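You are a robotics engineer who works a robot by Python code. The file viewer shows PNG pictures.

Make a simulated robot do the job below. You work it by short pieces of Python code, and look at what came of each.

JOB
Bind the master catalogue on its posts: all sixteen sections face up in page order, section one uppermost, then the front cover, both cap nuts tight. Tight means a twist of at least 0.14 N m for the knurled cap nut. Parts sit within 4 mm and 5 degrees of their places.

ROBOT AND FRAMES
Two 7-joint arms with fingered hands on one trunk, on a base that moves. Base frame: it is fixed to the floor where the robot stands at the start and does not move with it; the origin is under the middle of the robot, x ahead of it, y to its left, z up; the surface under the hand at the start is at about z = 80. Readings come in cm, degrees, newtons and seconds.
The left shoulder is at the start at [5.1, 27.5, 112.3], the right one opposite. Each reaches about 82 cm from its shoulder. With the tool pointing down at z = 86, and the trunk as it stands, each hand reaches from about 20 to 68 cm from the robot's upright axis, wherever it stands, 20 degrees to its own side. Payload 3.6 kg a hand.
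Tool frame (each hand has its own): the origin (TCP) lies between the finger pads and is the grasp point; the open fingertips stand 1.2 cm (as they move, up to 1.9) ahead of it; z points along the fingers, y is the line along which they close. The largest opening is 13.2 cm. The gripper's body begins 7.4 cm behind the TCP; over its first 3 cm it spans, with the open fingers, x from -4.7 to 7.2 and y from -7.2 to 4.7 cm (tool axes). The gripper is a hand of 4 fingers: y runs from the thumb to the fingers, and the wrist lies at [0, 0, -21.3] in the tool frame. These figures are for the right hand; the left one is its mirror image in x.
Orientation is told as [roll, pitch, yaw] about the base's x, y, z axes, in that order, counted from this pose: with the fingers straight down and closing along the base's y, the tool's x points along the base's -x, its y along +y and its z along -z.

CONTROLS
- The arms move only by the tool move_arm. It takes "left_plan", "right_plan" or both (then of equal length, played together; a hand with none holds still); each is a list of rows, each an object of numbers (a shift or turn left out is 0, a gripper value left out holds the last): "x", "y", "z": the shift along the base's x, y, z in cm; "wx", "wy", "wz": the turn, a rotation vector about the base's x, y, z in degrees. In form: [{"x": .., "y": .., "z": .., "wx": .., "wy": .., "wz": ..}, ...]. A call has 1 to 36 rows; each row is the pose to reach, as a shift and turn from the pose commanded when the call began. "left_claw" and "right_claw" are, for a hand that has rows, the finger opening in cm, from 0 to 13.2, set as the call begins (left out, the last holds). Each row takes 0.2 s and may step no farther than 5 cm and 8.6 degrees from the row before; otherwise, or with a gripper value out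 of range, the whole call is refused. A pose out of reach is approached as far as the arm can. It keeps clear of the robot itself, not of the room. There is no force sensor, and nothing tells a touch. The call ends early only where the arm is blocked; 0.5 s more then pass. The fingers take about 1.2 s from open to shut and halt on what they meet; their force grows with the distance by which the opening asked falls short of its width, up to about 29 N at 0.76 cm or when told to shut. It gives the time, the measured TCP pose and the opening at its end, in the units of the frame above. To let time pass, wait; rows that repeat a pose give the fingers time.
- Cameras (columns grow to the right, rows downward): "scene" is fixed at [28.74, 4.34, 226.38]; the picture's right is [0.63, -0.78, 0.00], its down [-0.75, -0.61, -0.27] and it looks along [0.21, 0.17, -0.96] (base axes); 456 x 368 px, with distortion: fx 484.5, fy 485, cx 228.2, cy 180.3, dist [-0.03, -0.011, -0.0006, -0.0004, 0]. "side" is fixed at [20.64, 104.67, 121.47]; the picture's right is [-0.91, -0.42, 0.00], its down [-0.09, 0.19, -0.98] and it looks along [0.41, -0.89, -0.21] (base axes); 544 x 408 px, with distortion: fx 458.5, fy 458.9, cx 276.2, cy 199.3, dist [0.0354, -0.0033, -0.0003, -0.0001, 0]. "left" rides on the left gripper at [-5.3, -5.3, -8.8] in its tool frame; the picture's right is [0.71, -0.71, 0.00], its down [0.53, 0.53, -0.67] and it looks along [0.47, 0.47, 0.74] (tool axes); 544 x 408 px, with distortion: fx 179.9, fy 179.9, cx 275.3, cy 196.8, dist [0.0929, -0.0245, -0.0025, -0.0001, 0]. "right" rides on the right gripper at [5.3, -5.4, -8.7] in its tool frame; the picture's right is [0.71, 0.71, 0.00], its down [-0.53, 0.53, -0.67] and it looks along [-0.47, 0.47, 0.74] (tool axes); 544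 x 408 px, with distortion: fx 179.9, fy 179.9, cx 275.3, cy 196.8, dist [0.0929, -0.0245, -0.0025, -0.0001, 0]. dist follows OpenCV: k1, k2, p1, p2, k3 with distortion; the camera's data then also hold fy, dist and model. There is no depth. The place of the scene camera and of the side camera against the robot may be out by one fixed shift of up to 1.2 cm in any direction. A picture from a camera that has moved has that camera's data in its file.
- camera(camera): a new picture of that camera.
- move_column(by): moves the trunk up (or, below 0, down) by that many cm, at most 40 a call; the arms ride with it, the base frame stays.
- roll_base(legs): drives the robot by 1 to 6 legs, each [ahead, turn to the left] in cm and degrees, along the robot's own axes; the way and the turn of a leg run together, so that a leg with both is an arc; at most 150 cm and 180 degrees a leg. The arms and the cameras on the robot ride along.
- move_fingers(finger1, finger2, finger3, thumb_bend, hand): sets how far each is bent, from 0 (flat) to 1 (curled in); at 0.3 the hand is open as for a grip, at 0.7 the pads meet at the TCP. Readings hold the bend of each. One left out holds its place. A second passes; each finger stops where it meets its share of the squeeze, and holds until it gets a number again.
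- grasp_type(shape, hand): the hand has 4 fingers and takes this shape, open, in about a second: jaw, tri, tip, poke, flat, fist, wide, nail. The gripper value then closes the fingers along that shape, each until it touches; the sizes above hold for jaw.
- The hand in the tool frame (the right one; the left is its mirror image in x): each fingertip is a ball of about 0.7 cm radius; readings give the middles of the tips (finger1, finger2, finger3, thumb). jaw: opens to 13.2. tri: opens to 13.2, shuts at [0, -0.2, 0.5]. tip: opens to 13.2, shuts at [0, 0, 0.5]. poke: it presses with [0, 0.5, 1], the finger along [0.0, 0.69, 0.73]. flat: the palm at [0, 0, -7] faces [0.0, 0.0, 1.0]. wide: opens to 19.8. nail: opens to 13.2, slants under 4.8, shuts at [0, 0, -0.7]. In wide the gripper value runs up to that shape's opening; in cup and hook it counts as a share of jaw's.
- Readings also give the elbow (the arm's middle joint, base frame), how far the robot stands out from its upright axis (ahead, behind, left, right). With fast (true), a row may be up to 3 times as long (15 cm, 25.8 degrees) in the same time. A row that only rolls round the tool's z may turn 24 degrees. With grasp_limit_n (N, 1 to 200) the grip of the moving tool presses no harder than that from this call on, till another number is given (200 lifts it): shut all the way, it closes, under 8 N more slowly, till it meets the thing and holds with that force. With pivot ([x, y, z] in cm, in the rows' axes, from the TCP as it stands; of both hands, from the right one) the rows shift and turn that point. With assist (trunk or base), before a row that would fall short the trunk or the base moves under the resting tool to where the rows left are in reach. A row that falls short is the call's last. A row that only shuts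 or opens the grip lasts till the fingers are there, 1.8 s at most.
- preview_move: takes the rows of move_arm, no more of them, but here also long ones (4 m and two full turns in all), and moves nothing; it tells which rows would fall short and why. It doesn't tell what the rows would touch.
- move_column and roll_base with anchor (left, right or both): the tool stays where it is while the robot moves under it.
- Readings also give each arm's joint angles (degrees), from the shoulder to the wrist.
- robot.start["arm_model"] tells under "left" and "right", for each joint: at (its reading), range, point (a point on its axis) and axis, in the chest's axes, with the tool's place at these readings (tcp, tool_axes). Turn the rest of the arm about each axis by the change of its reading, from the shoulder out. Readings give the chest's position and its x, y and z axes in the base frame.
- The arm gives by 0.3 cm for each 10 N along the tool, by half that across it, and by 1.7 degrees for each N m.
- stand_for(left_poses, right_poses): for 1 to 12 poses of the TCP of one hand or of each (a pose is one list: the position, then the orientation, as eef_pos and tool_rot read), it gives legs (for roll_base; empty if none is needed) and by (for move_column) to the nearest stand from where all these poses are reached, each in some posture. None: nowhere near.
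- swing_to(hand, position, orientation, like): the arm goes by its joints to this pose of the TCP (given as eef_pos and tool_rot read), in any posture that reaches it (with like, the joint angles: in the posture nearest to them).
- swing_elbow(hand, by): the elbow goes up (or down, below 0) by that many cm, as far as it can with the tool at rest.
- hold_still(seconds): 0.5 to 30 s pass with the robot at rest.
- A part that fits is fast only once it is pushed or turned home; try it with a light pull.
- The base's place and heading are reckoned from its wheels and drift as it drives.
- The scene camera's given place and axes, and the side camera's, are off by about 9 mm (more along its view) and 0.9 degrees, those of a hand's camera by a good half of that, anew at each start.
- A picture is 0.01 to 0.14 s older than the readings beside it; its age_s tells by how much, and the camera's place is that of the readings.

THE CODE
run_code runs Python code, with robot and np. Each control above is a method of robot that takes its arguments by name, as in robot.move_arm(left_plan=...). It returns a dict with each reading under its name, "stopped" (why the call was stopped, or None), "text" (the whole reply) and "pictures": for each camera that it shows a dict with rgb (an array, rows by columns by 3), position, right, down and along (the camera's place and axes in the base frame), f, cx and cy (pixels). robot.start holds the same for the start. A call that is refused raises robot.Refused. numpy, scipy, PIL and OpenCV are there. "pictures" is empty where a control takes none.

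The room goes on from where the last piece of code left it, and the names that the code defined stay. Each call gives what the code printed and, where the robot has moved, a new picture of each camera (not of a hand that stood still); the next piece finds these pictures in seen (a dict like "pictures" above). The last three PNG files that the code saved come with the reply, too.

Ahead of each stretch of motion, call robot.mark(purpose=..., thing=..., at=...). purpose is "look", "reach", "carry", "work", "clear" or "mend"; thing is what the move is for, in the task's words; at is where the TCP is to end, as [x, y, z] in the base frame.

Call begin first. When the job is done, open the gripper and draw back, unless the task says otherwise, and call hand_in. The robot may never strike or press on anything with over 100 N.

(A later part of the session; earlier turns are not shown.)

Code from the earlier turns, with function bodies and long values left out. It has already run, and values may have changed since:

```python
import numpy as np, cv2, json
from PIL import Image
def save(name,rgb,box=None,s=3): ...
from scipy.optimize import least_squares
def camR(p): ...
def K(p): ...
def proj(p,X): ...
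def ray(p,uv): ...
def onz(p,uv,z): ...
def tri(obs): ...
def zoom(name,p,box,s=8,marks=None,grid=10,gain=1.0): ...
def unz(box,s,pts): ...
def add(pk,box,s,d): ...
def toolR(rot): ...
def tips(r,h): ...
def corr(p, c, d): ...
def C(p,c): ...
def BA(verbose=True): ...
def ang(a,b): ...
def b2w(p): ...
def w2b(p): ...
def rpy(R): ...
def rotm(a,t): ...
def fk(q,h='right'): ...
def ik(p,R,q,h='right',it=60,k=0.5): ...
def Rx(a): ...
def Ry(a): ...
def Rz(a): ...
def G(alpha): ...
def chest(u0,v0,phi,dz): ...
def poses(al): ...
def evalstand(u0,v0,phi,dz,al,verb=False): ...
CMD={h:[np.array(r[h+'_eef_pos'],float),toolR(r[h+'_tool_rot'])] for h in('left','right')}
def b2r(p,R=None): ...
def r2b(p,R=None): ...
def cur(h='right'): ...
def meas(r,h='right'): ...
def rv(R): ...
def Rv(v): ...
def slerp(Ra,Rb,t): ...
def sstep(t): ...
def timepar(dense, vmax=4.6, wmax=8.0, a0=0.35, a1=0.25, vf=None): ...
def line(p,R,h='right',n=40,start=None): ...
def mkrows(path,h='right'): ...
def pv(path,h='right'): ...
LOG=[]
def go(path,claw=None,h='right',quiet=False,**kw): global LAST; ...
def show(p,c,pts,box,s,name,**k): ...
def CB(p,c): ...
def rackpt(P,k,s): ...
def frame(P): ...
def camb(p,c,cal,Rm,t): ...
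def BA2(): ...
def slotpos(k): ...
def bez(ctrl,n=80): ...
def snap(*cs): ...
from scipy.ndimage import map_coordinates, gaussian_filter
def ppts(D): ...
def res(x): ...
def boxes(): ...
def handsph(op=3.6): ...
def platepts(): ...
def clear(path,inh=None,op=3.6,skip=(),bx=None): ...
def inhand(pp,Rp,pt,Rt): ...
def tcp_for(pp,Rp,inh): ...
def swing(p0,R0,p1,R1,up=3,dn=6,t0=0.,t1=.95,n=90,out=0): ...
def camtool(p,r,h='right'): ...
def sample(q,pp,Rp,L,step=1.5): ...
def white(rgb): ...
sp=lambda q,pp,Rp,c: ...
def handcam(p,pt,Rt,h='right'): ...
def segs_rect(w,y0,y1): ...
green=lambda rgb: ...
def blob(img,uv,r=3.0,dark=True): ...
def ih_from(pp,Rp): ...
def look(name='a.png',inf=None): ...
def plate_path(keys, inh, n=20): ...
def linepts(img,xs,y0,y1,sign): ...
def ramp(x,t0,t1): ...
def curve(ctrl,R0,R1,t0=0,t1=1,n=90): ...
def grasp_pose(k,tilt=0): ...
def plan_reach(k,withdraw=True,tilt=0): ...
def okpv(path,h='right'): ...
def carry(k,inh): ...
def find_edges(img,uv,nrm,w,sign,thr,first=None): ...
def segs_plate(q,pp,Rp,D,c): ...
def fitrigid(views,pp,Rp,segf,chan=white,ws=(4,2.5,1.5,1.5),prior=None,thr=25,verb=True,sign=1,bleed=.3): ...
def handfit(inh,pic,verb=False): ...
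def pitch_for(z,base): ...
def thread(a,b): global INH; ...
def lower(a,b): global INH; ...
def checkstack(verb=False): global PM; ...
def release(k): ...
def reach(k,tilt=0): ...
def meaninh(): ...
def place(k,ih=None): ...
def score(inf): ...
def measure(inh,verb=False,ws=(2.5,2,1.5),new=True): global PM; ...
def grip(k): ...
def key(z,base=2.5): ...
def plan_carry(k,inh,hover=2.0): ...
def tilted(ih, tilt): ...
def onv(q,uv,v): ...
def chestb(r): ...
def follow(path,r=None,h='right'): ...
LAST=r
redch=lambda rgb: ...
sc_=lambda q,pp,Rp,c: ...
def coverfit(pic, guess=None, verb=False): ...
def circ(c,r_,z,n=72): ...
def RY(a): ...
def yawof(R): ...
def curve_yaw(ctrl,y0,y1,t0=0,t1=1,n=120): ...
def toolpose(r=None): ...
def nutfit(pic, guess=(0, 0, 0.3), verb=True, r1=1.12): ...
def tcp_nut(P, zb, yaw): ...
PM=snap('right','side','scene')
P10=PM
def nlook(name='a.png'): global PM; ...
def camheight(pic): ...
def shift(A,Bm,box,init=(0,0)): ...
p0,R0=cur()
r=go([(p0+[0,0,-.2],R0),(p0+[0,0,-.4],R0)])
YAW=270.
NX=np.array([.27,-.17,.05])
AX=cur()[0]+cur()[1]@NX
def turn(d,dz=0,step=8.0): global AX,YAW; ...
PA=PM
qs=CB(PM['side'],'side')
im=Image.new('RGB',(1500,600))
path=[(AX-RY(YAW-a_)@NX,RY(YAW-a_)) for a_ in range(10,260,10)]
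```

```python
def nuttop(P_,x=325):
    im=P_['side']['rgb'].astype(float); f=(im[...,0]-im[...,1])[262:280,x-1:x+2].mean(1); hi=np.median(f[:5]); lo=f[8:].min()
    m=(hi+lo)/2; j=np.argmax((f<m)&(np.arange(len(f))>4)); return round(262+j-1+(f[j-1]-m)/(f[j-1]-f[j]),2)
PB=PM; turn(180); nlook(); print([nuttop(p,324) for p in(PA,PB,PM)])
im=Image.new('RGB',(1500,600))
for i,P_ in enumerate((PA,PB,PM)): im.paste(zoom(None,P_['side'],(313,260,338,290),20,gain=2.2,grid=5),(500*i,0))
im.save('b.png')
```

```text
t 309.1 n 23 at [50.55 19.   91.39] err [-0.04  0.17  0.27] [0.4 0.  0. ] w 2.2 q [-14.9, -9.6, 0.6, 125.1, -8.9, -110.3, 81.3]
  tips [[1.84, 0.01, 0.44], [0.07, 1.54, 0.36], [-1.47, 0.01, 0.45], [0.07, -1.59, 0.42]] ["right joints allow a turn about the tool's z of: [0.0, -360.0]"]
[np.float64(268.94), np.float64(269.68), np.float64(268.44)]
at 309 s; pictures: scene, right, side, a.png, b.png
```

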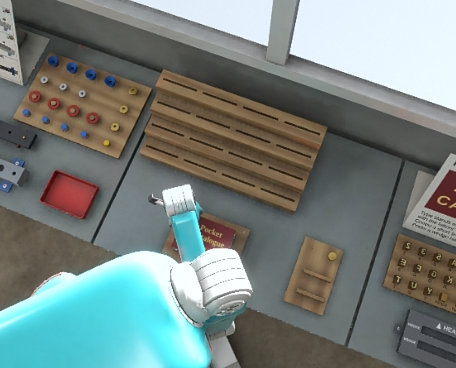

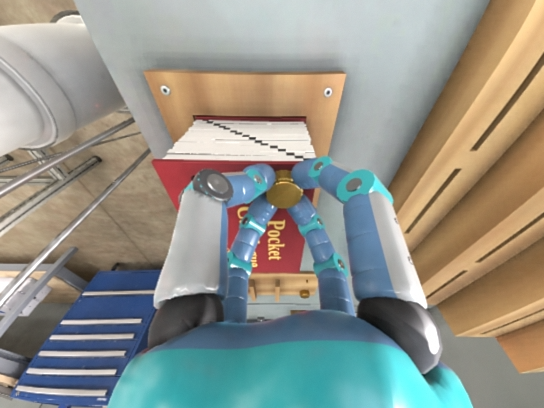

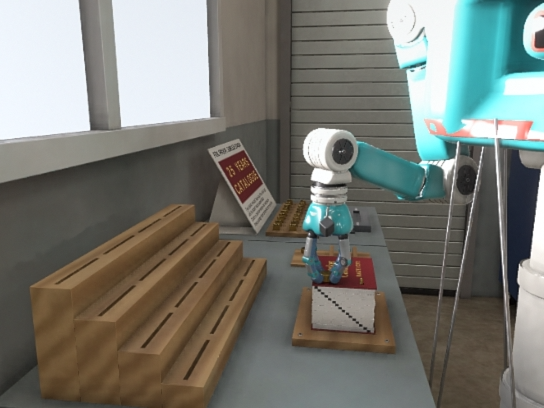

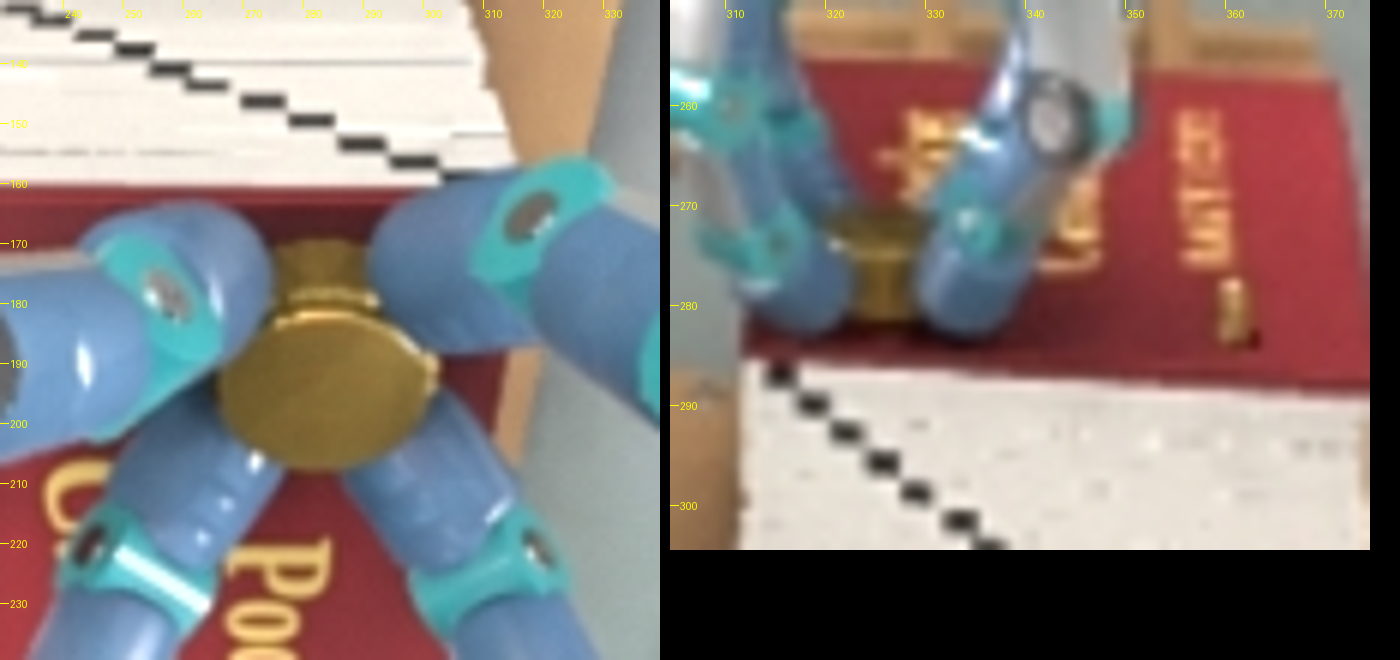

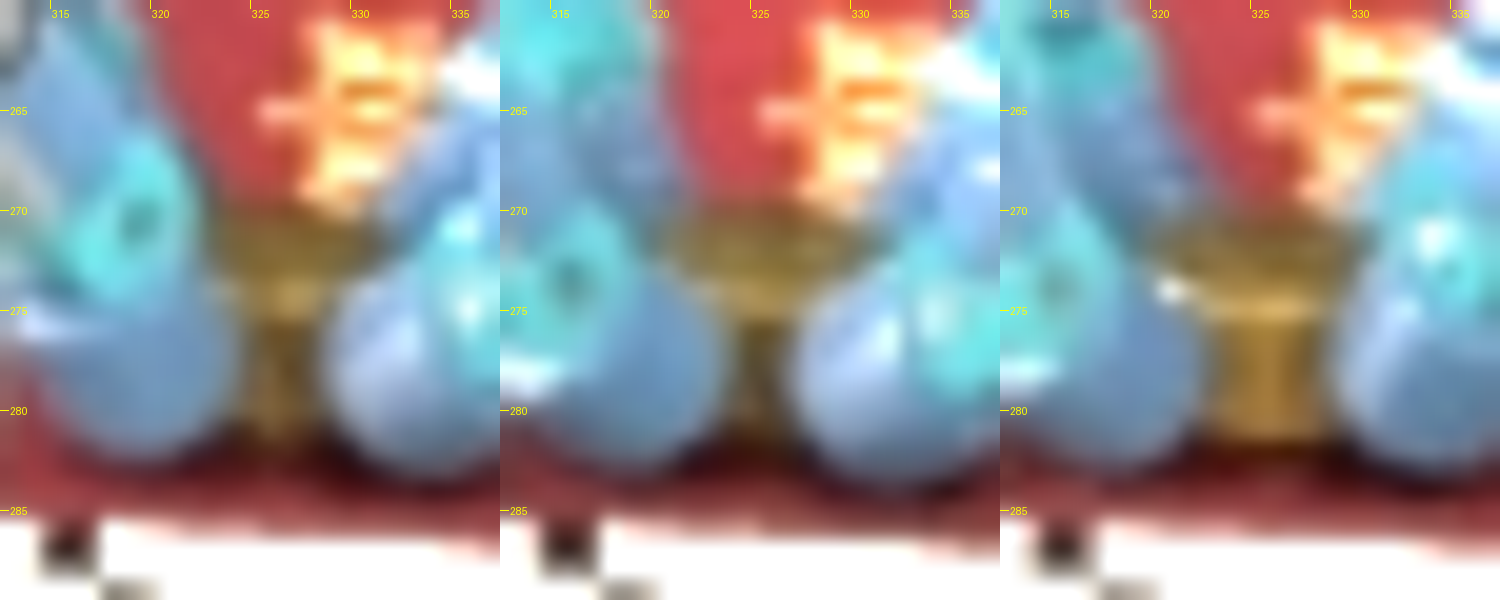

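```python
def rollpath(p,y0,y1,step,dz=0):
    n=max(1,int(np.ceil(abs(y1-y0)/step))); return [(np.array(p)+[0,0,dz*i/n],RY(y0+(y1-y0)*i/n)) for i in range(1,n+1)]
def allow(r): return [l.split(':')[1] for l in r['text'].split('\n') if 'allow' in l]
PC=PM
c=np.array([50.65,19.11,91.5])
path=[cur(),(c,RY(0))]+rollpath(c,0,360,20); okpv(path)
r=go(path,claw=3.8); print(allow(r)); YAW=360.
nlook('a.png'); PD=PM
zoom('b.png',PM['side'],(308,260,344,292),20,gain=2.2,grid=5)
```

```text
right hand would fall short: row 12, 13, 14, 15 (row 12: the arm would meet the robot's body; short by 0.0 cm and 69.0 degrees; another posture of the arm reaches the last pose; with assist the robot looks for a place from which the rows are in reach)
right fingertips at the last pose, as now bent (base frame): [[42.8, 35.3, 91.2], [43.3, 33.0, 91.2], [41.3, 32.5, 91.2], [40.6, 34.5, 91.2]]
Traceback (most recent call last):
  File "code65", line 7, in <module>
    path=[cur(),(c,RY(0))]+rollpath(c,0,360,20); okpv(path)
                                                 ~~~~^^^^^^
  File "code30", line 33, in okpv
    if not t.startswith('every row is in reach'): print(t); raise RuntimeError('preview')
                                                            ^^^^^^^^^^^^^^^^^^^^^^^^^^^^^
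RuntimeError: preview
at 309 s; pictures: scene, side
```

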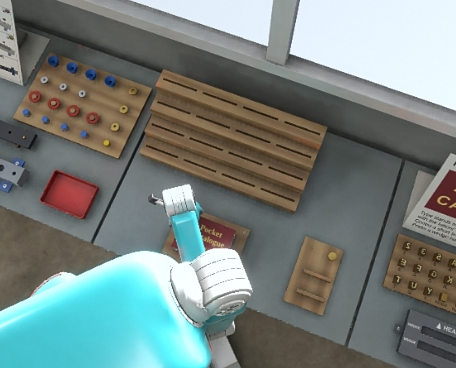

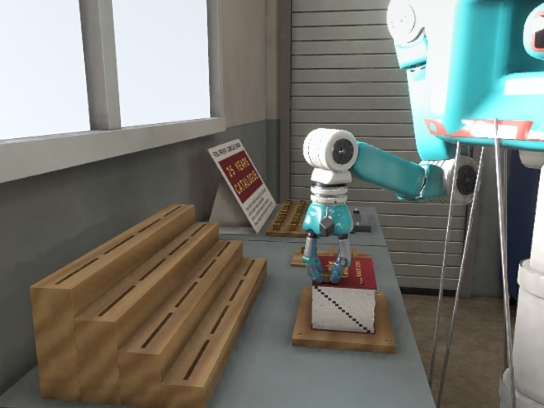

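```python
for st,y1 in((8.2,275),(12,360),(20,180)):
    path=[cur(),(c,RY(0))]+rollpath(c,0,y1,st); print(st,len(path),pv(path).split('\n')[0])
print(LAST['right_elbow'],r2b(LAST['right_elbow']))
```

```text
8.2 36 right hand would fall short: row 25, 26, 27, 28, 29, 30, 31, 32, 33, 34 (row 25: the arm would meet the robot's body; short by 0.0 cm and 82.0 degrees; another posture of the arm reaches the last pose; with assist the robot looks for a place from which the rows are in reach)
12 32 right hand would fall short: row 18, 19, 20, 21, 22, 23, 24 (row 18: the arm would meet the robot's body; short by 0.0 cm and 76.0 degrees; another posture of the arm reaches the last pose; with assist the robot looks for a place from which the rows are in reach)
20 11 every row is in reach
[25.93, 10.46, 105.45] [ 28.262   2.045 105.45 ]
at 309 s; pictures: scene, side
```

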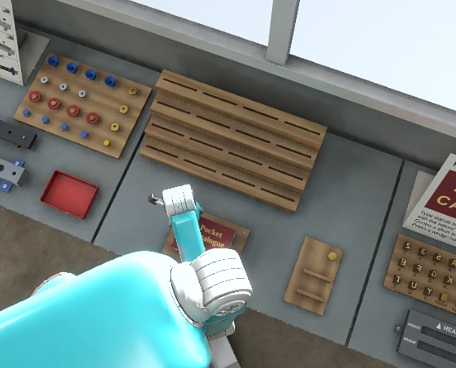

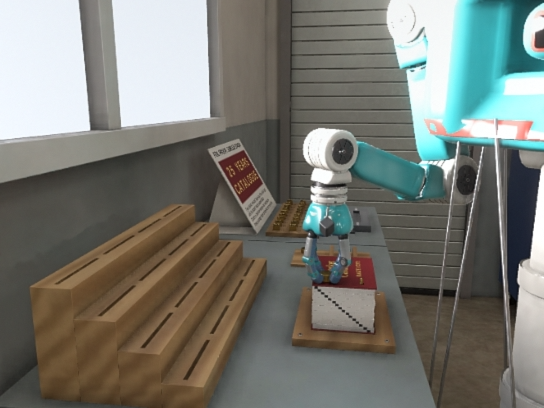

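```python
def mkrows(path,h='right'):
    p0,R0=CMD[h]; o=[]; wp=np.zeros(3)
    for p,R in path:
        p,R=b2r(p,R); d=p-p0; w=rv(R@R0.T); n=np.linalg.norm(w)
        ax=w/n if n>1e-3 else (wp/np.linalg.norm(wp) if np.linalg.norm(wp)>1 else np.zeros(3))
        w=min([w+360*k*ax for k in(-1,0,1)],key=lambda v:np.linalg.norm(v-wp)); wp=w
        o.append({k:round(float(v),3) for k,v in zip(('x','y','z','wx','wy','wz'),np.r_[d,w])})
    return o
for st,y1 in((8.2,275),(20,360),(20,300)):
    path=[cur(),(c,RY(0))]+rollpath(c,0,y1,st); print(st,len(path),mkrows(path)[-1],pv(path).split('\n')[0])
```

```text
8.2 36 {'x': -0.029, 'y': 0.275, 'z': 0.38, 'wx': 0.0, 'wy': 0.0, 'wz': 275.0} every row is in reach
20 20 {'x': -0.029, 'y': 0.275, 'z': 0.38, 'wx': 0.0, 'wy': 0.0, 'wz': 360.0} every row is in reach
20 17 {'x': -0.029, 'y': 0.275, 'z': 0.38, 'wx': 0.0, 'wy': 0.0, 'wz': 300.0} every row is in reach
at 309 s; pictures: scene, side
```

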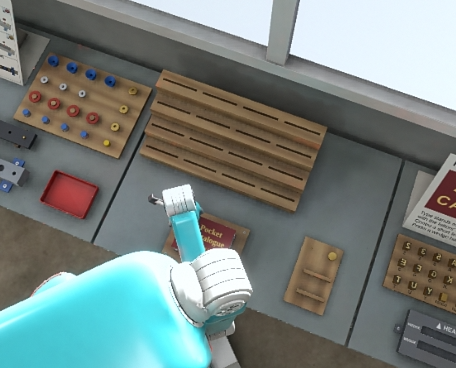

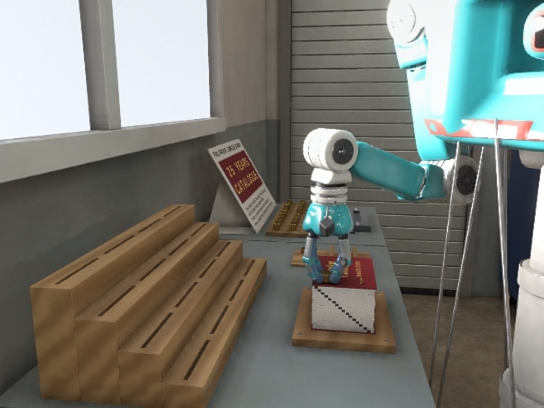

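```python
path=[cur(),(c,RY(0))]+rollpath(c,0,360,15); okpv(path)
r=go(path,claw=4.2); print(allow(r)); YAW=360.
nlook('a.png'); PD=PM
zoom('b.png',PM['side'],(308,260,344,292),20,gain=2.2,grid=5)
```

```text
t 315.8 n 26 at [50.64 19.26 91.52] err [-0.01  0.15  0.02] [ 0.1 -0.  -0.2] w 4.18 q [63.4, 60.6, -113.1, 127.3, 45.5, -54.9, -172.2]
[' [360.0, -30.0]']
at 316 s; pictures: scene, right, side, a.png, b.png
```

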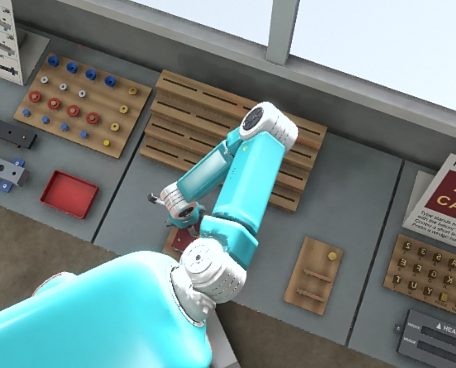

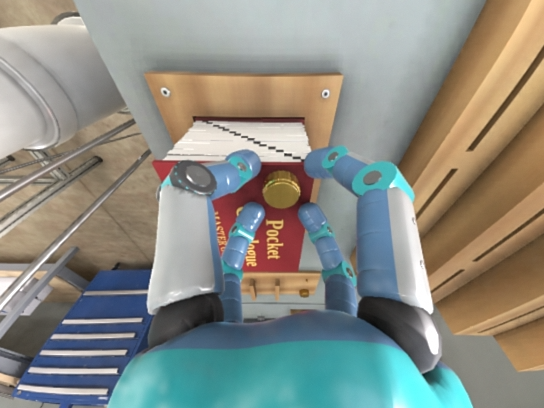

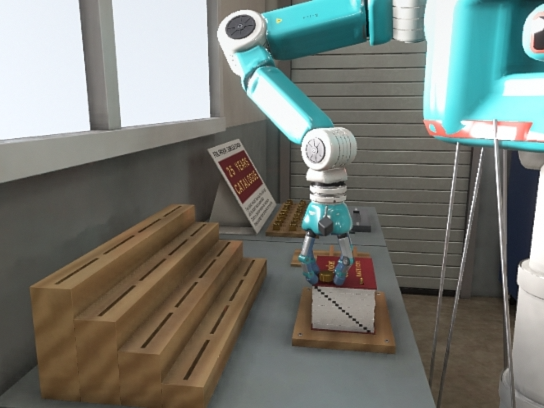

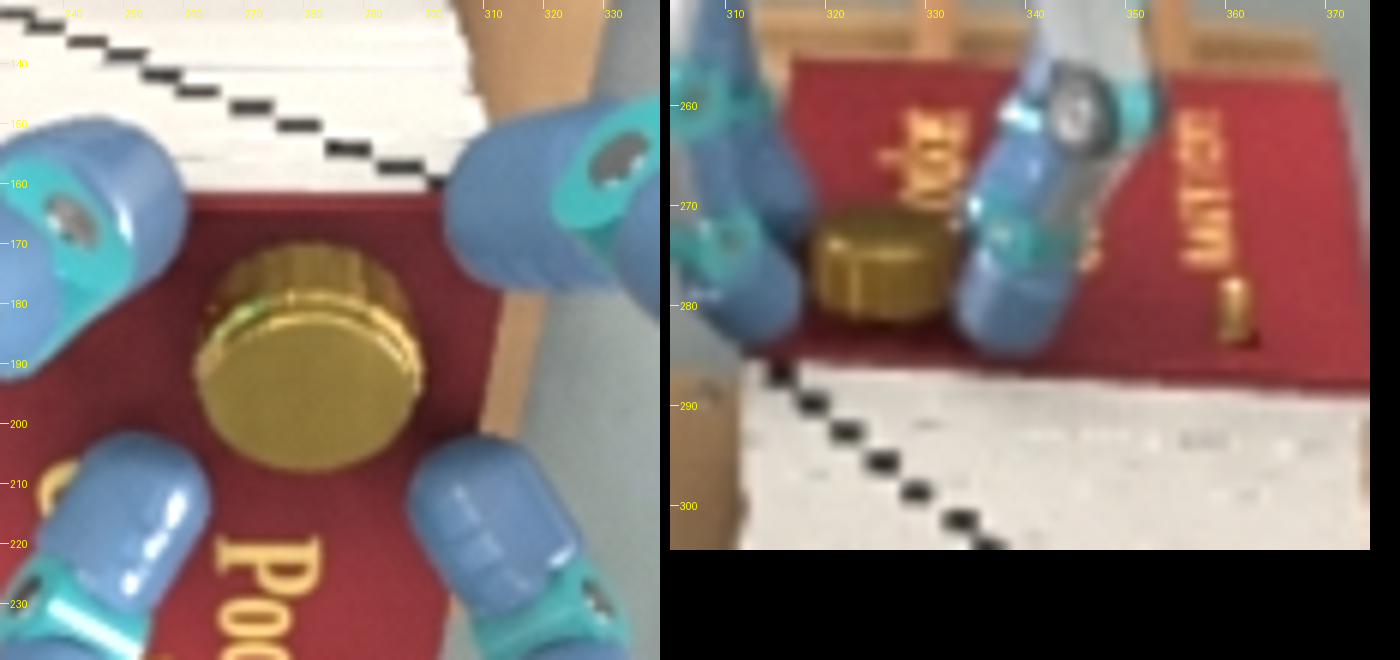

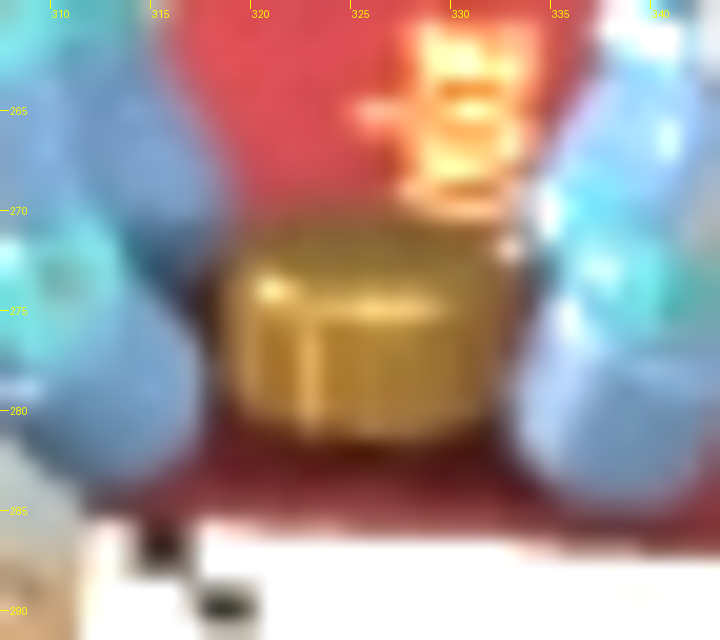

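```python
NX=np.zeros(3); AX=c.copy()
r=go([cur()],claw=0,grasp_limit_n=18); print(r['right_fingertips'])
def nutside(P_,x=326):
    # rows of the nut's lower front edge and of its bright upper rim in the side picture
    im=P_['side']['rgb'].astype(float); f=(im[...,1]-.55*im[...,0])[277:288,x-1:x+1].mean(1); g=-np.diff(f); j=g[:8].argmax(); a_=max(j-1,0); w=np.clip(g[a_:j+2],0,None)
    return round(float(277.5+(w*np.arange(a_,a_+len(w))).sum()/w.sum()),2)
HS=[PD]
for i in range(2):
    r=turn(180,-.07,12); PM=snap('right','side'); HS.append(PM)
    if abs(LOG[-1][2][2])>.45: break
print([nutside(p) for p in [PA,PB,PC]+HS])
def strip(L,name='b.png',x0=313):
    im=Image.new('RGB',(500*len(L),900))
    for i,P_ in enumerate(L): im.paste(zoom(None,P_['side'],(x0,264,x0+25,292),20,gain=2.2,grid=5),(500*i,0)); im.paste(zoom(None,P_['right'],(245,155,320,210),6.6),(500*i,565))
    im.save(name)
strip(HS)
```

```text
t 317.1 n 1 at [50.76 19.38 91.62] err [0.11 0.27 0.12] [ 0.1 -0.  -0.2] w 2.0 q [63.2, 60.5, -112.9, 127.3, 45.4, -55.1, -172.1]
[[1.6, 0.07, 0.51], [-0.04, 1.71, 0.48], [-1.76, 0.02, 0.48], [-0.02, -1.57, 0.51]]
t 320.6 n 15 at [50.61 19.2  91.57] err [-0.04  0.09  0.14] [-0.2  0.1 -0.3] w 1.94 q [29.1, 61.4, -72.0, 126.9, 45.4, -75.5, -13.9]
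  tips [[1.6, 0.07, 0.51], [0.05, 1.61, 0.41], [-1.61, 0.01, 0.5], [0.02, -1.49, 0.53]] ["right joints allow a turn about the tool's z of: [270.0, -210.0]"]
t 324.0 n 15 at [50.63 19.34 91.36] err [-0.02  0.23 -0.  ] [ 0.1 -0.1 -0.4] w 1.94 q [-3.9, 35.9, -29.2, 125.7, 29.1, -101.0, 133.5]
  tips [[1.6, 0.07, 0.51], [0.05, 1.61, 0.41], [-1.61, 0.01, 0.5], [0.02, -1.49, 0.53]] ["right joints allow a turn about the tool's z of: [90.0, -360.0]"]
[281.38, 281.43, 281.5, 281.4, 281.7, 281.73]
at 324 s; pictures: scene, right, side, b.png
```

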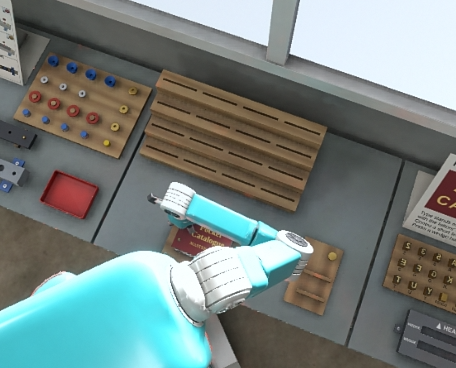

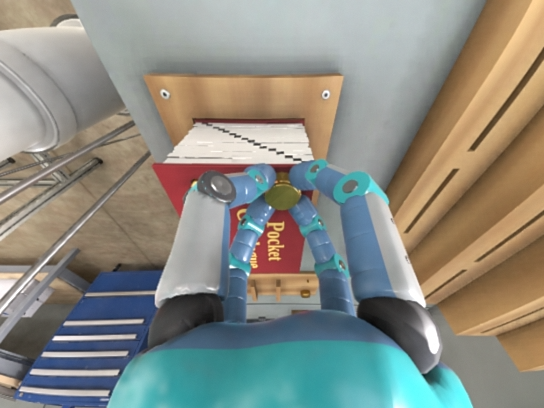

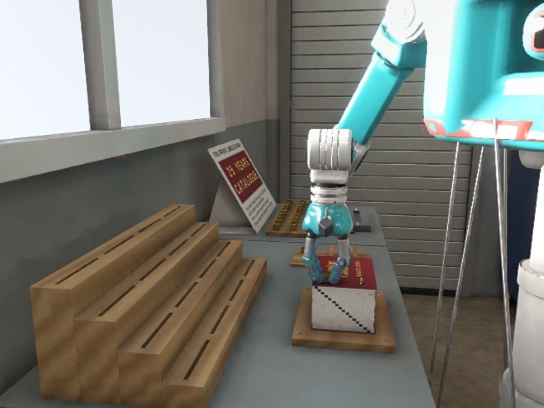

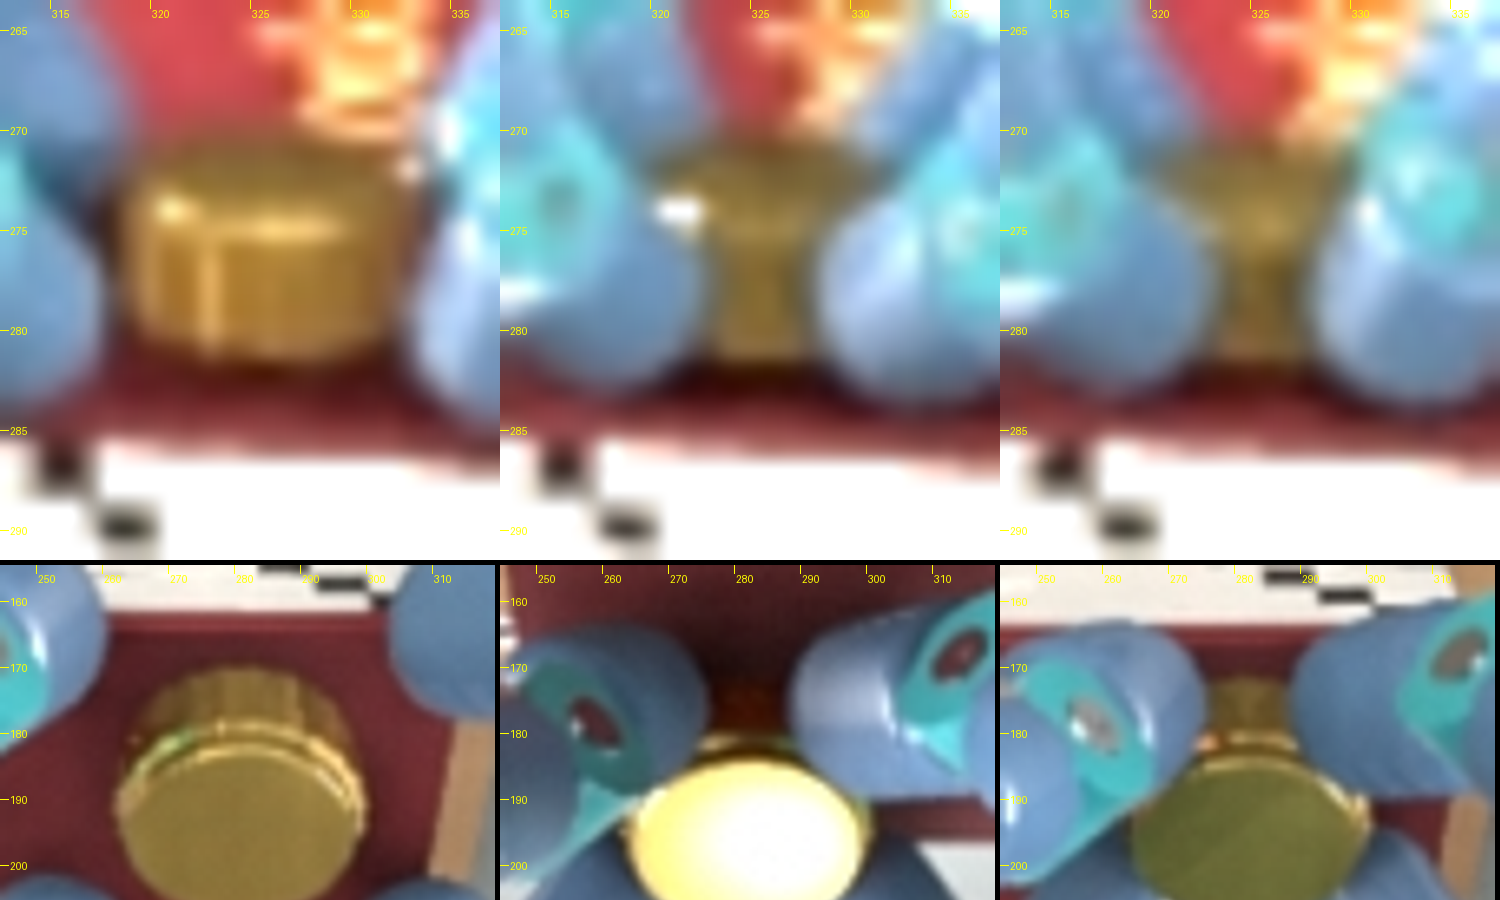

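```python
PE=PM; p0,R0=cur()
r=go([(p0+[0,0,.18],R0),(p0+[0,0,.35],R0)]); PM=snap('right','side'); PFp=PM
print(nutside(PE),nutside(PM),'hand',shift(PE['side']['rgb'],PM['side']['rgb'],(312,200,348,222),(0,-1))/5.6,'nut',shift(PE['side']['rgb'],PM['side']['rgb'],(324,271,328,283),(0,-.5))/5.39,'in hand px',shift(PE['right']['rgb'],PM['right']['rgb'],(272,178,292,210)),'cover px',shift(PE['right']['rgb'],PM['right']['rgb'],(200,130,290,160)))
strip([PE,PM])
```

```text
t 324.9 n 2 at [50.68 19.24 91.55] err [ 0.03  0.13 -0.16] [-0.  -0.1 -0.2] w 1.93 q [-3.9, 36.0, -29.0, 126.1, 29.2, -101.4, 133.4]
281.73 281.16 hand [ 0.019 -0.214] nut [ 0.046 -0.149] in hand px [ 0.151 -0.173] cover px [ 0.076 -0.737]
at 325 s; pictures: scene, side, b.png
```

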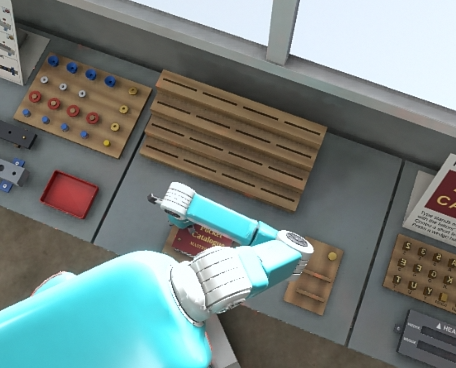

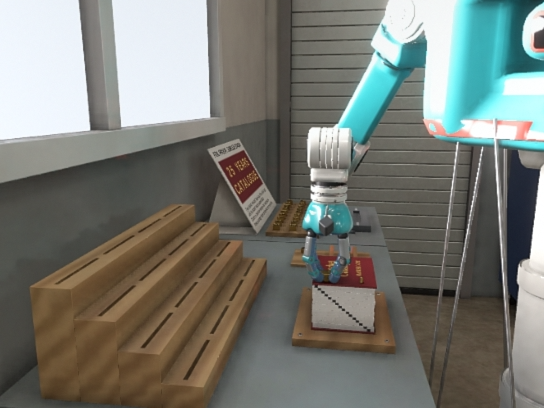

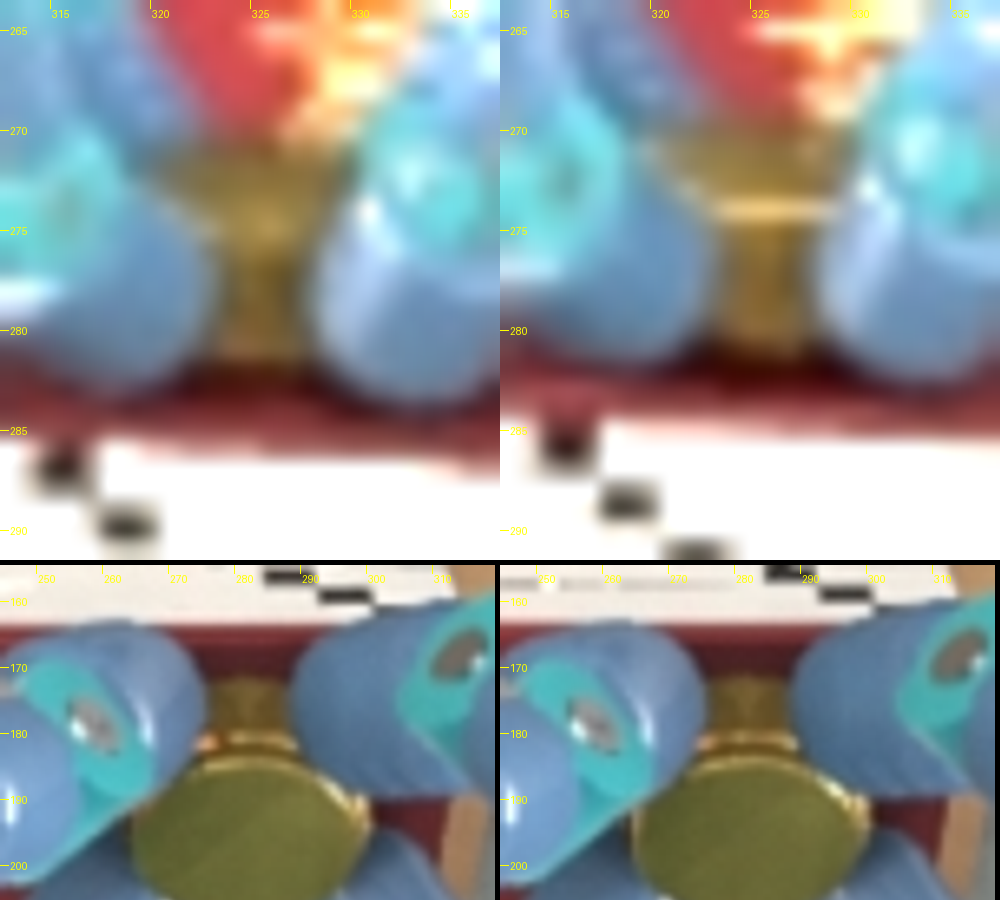

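```python
r=go([(p0+[0,0,.1],R0),(p0+[0,0,-.05],R0)]+rollpath(p0+[0,0,-.05],0,-72,12,dz=-.02)); YAW=-72.; AX=cur()[0].copy(); print(allow(r))
PM=snap('right','side'); PG=PM
print('stack back',shift(PE['side']['rgb'],PM['side']['rgb'],(312,288,372,335))/5.4,shift(PE['side']['rgb'],PFp['side']['rgb'],(312,288,372,335))/5.4)
def enh(P_):
    g=P_['right']['rgb'].astype(float).mean(2); h=(g-gaussian_filter(g,2.5))/(gaussian_filter(g,2.5)+5); return np.repeat(np.clip(128+h*1500,0,255).astype(np.uint8)[...,None],3,2)
im=Image.new('RGB',(1500,900))
for i,P_ in enumerate((PD,PE,PG)): im.paste(zoom(None,P_['right'],(257,165,307,213),10),(500*i,0)); im.paste(zoom(None,enh(P_),(257,170,307,212),10),(500*i,480))
im.save('a.png')
```

```text
t 327.0 n 8 at [50.7  19.23 91.39] err [0.05 0.12 0.1 ] [ 0.1  0.2 -0.1] w 1.93 q [-13.6, 3.6, -7.3, 124.9, 2.6, -111.5, 168.7]
[' [20.0, -360.0]']
stack back [ 0.012 -0.009] [ 0.015 -0.159]
at 327 s; pictures: scene, right, side, a.png
```

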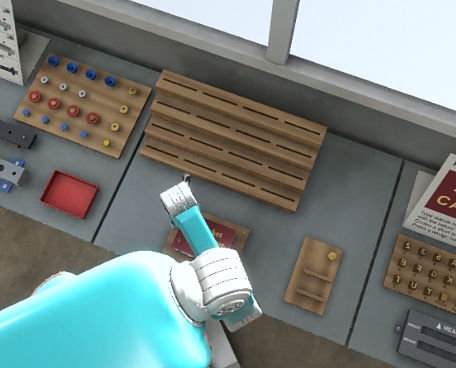

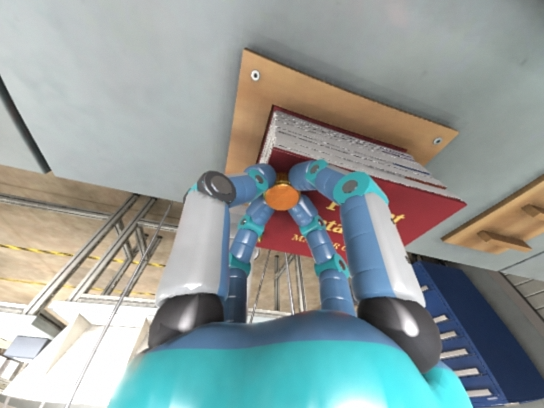

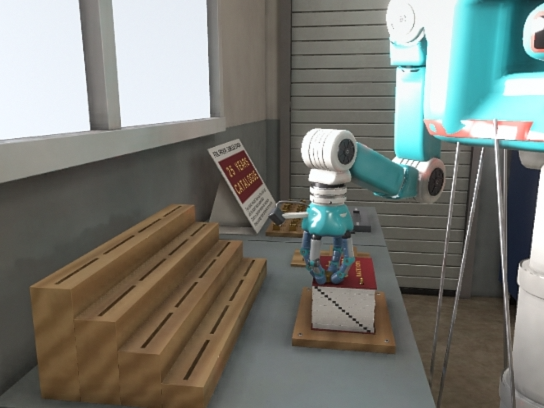

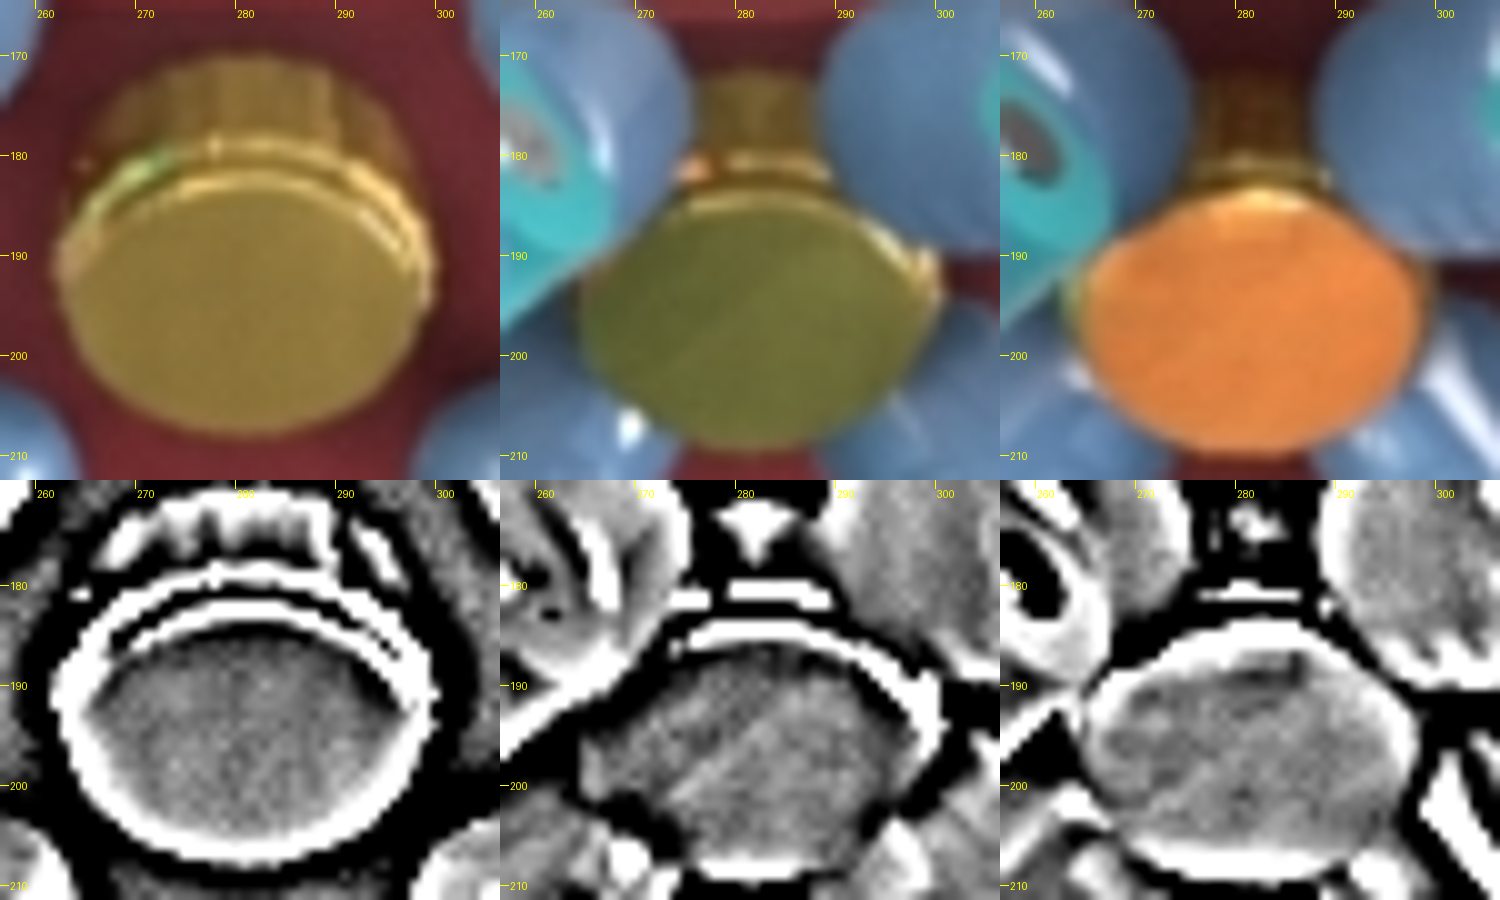

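```python
TOT=702.
def windback(y1=360,z=None,op=3.8):
    global YAW,AX
    c=AX.copy(); 
    if z is not None: c[2]=z
    path=[cur()]+([(c,RY(YAW))] if np.linalg.norm(c-cur()[0])>.03 else [])+rollpath(c,YAW,y1,18); okpv(path)
    r=go(path,claw=op,quiet=True); YAW=float(y1); AX=c
    return r
def stroke(parts,force=18,pitch=.075,step=15):
    global TOT,PM
    r=go([cur()],claw=0,grasp_limit_n=force,quiet=True); l0=LOG[-1][2][2]; print('  grip',r['right_gripper_width'],'lag0 %.2f'%l0)
    for d in parts:
        global YAW,AX
        path=rollpath(AX,YAW,YAW-d,step,dz=-pitch*d/360); okpv(path); r=go(path,quiet=True); YAW-=d; AX=cur()[0].copy(); TOT+=d
        PM=snap('right','side'); HS.append(PM); e,w=LOG[-1][1:]
        print('  total',TOT,'yaw',YAW,'err',e.round(2),'lag',w.round(2),'w',r['right_gripper_width'],'bottom row',nutside(PM))
        if w[2]>.25: return True
    return False
windback(360); PH=snap('right','side'); print(nutside(PD),nutside(PH))
t=stroke([180,180,72]); strip([PH]+HS[-3:-1])
```

```text
Traceback (most recent call last):
  File "code72", line 20, in <module>
    windback(360); PH=snap('right','side'); print(nutside(PD),nutside(PH))
    ~~~~~~~~^^^^^
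  File "code72", line 7, in windback
    path=[cur()]+([(c,RY(YAW))] if np.linalg.norm(c-cur()[0])>.03 else [])+rollpath(c,YAW,y1,18); okpv(path)
                                                                                                  ~~~~^^^^^^
  File "code30", line 32, in okpv
    t=pv(path,h)
  File "code12", line 41, in pv
    r=robot.preview_move(**{h+'_plan':mkrows(path,h)}); return r['text']
Refused: 414.0 is not a number from -400 to 400
at 327 s; pictures: none, as the robot has not moved
```

```python
windback(324); PH=snap('right','side')
t=stroke([144,180,72]); strip([PE]+HS[-3:-1])
```

```text
grip 2.03 lag0 -0.20
  total 846.0 yaw 180.0 err [ 0.24  0.03 -0.  ] lag [-0.14  0.28  0.1 ] w 1.98 bottom row 282.0
  total 1026.0 yaw 0.0 err [-0.    0.13  0.01] lag [ 0.14  0.28 -0.5 ] w 1.97 bottom row 281.88
  total 1098.0 yaw -72.0 err [ 0.04  0.15 -0.01] lag [-0.09  0.27  0.1 ] w 1.97 bottom row 282.52
at 341 s; pictures: scene, side, b.png
```

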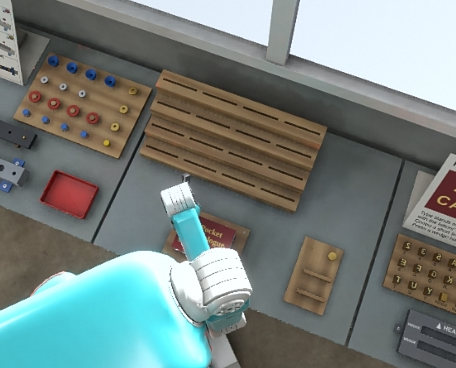

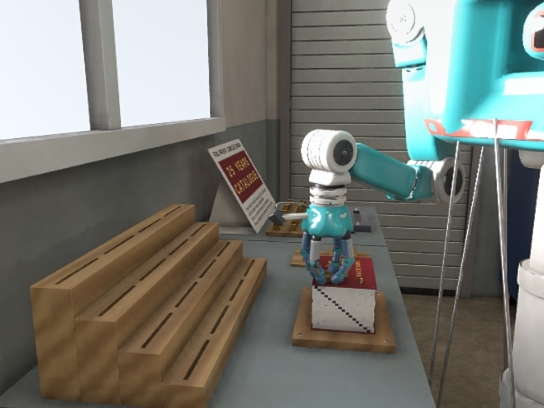

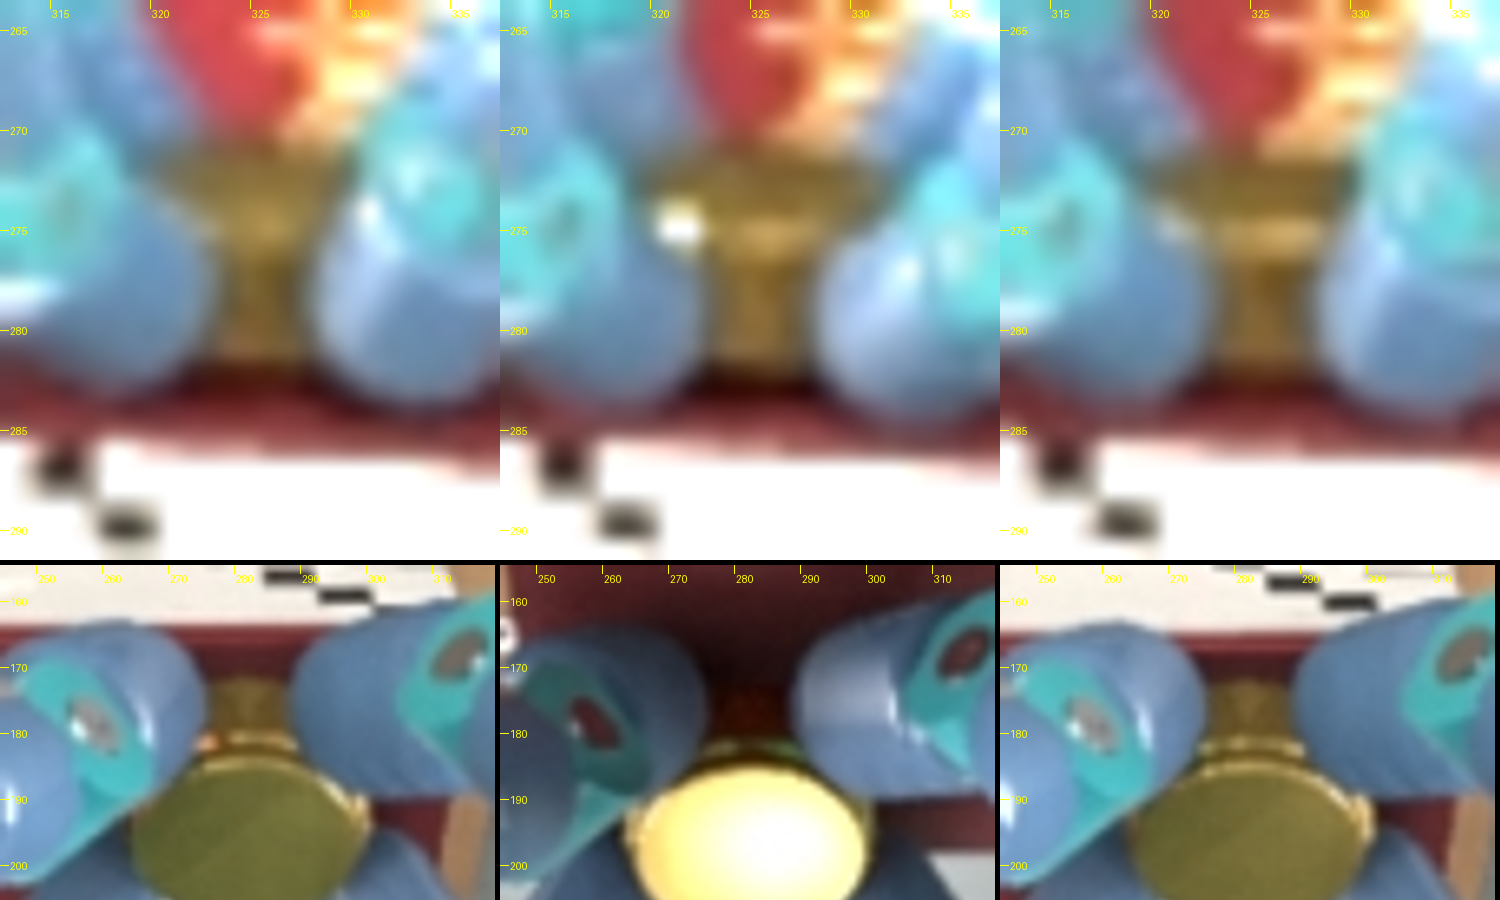

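```python
def nutrows(P_,x=325):
    im=P_['side']['rgb'].astype(float); f=(im[...,0]-im[...,1])[264:280,x-1:x+1].mean(1); hi=np.median(f[2:5]); lo=f[8:].min()
    m=(hi+lo)/2; j=np.argmax((f<m)&(np.arange(len(f))>4)); return round(float(264+j-1+(f[j-1]-m)/(f[j-1]-f[j])),2)
def stroke(parts,force=18,pitch=.1,step=16.5):
    global TOT,PM,YAW,AX
    r=go([cur()],claw=0,grasp_limit_n=force,quiet=True); l0=LOG[-1][2][2]; print('  grip',r['right_gripper_width'],'lag0 %.2f'%l0)
    for d in parts:
        path=rollpath(AX,YAW,YAW-d,step,dz=-pitch*d/360); okpv(path); r=go(path,quiet=True); YAW-=d; AX=cur()[0].copy(); TOT+=d
        PM=snap('right','side'); HS.append(PM); e,w=LOG[-1][1:]
        print('  total',TOT,'yaw',YAW,'z %.2f'%AX[2],'err',e.round(2),'lag',w.round(2),'w',r['right_gripper_width'],'rows',nutrows(PM),nutside(PM))
        if w[2]>.4: return True
    return False
PI=HS[-2]; L=[PI]
windback(324,z=91.52); t=stroke([324,72]); L.append(HS[-2])
if not t: windback(324); t=stroke([324,72]); L.append(HS[-2])
strip(L)
```

```text
grip 2.14 lag0 0.10
  total 1422.0 yaw 0.0 z 91.43 err [0.06 0.26 0.13] lag [-0.07  0.21 -0.3 ] w 2.14 rows 270.3 282.65
  total 1494.0 yaw -72.0 z 91.41 err [ 0.17  0.13 -0.01] lag [-0.27 -0.09  0.  ] w 2.13 rows 269.25 282.45
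  grip 2.03 lag0 -0.30
!! STOPPED t: 367.1
left_eef_pos: [-11.69, 68.2, 143.46]
left_tool_rot: [-0.2, 0.2, 64.6]
left_gripper_width: 13.2
left_shape: jaw
left_bend: [0.3, 0.3, 0.3, 0.3]
left_fingertips: [[-7.28, 0.04, 0.56], [-0.04, 7.23, 0.5], [7.34, 0.0, 0.47], [0.08, -7.23, 0.43]]
left_joint angles: [104.7, 89.1, -61.4, 107.9, -55.4, 115.3, -38.2]
left_elbow: [-35.38, 59.73, 151.43]
right_eef_pos: [41.29, 34.49, 92.26]
right_tool_rot: [-0.9, 1.0, -117.0]
right_gripper_width: 0.81
right_shape: wide
right_bend: [0.73, 0.73, 0.68, 0.68]
right_fingertips: [[0.32, 0.06, 0.02], [0.02, 0.26, 0.12], [-1.1, 0.07, 0.5], [0.07, -1.04, 0.48]]
right_joint angles: [-11.1, 14.4, -14.4, 126.2, 12.8, -110.2, 110.2]
right_elbow: [37.43, 6.41, 105.45]
right joints allow a turn about the tool's z of: [70.0, -360.0]
trunk travel left (down, up): [-63.6, 4.0]
robot x, y, heading: [6.43, 23.24, 64.4]
stands out: [41.1, 25.9, 61.0, 41.1]
chest position: [5.99, 23.22, 135.78]
chest axes: [[0.4284, 0.9036, -0.0015], [-0.9036, 0.4284, -0.0026], [-0.0017, 0.0024, 1.0]]
Traceback (most recent call last):
  File "code74", line 16, in <module>
    if not t: windback(324); t=stroke([324,72]); L.append(HS[-2])
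                               ~~~~~~^^^^^^^^^^
  File "code74", line 9, in stroke
    path=rollpath(AX,YAW,YAW-d,step,dz=-pitch*d/360); okpv(path); r=go(path,quiet=True); YAW-=d; AX=cur()[0].copy(); TOT+=d
                                                                    ~~^^^^^^^^^^^^^^^^^
  File "code12", line 52, in go
    raise RuntimeError('stopped')
RuntimeError: stopped
at 367 s; pictures: scene, right, left, side
```

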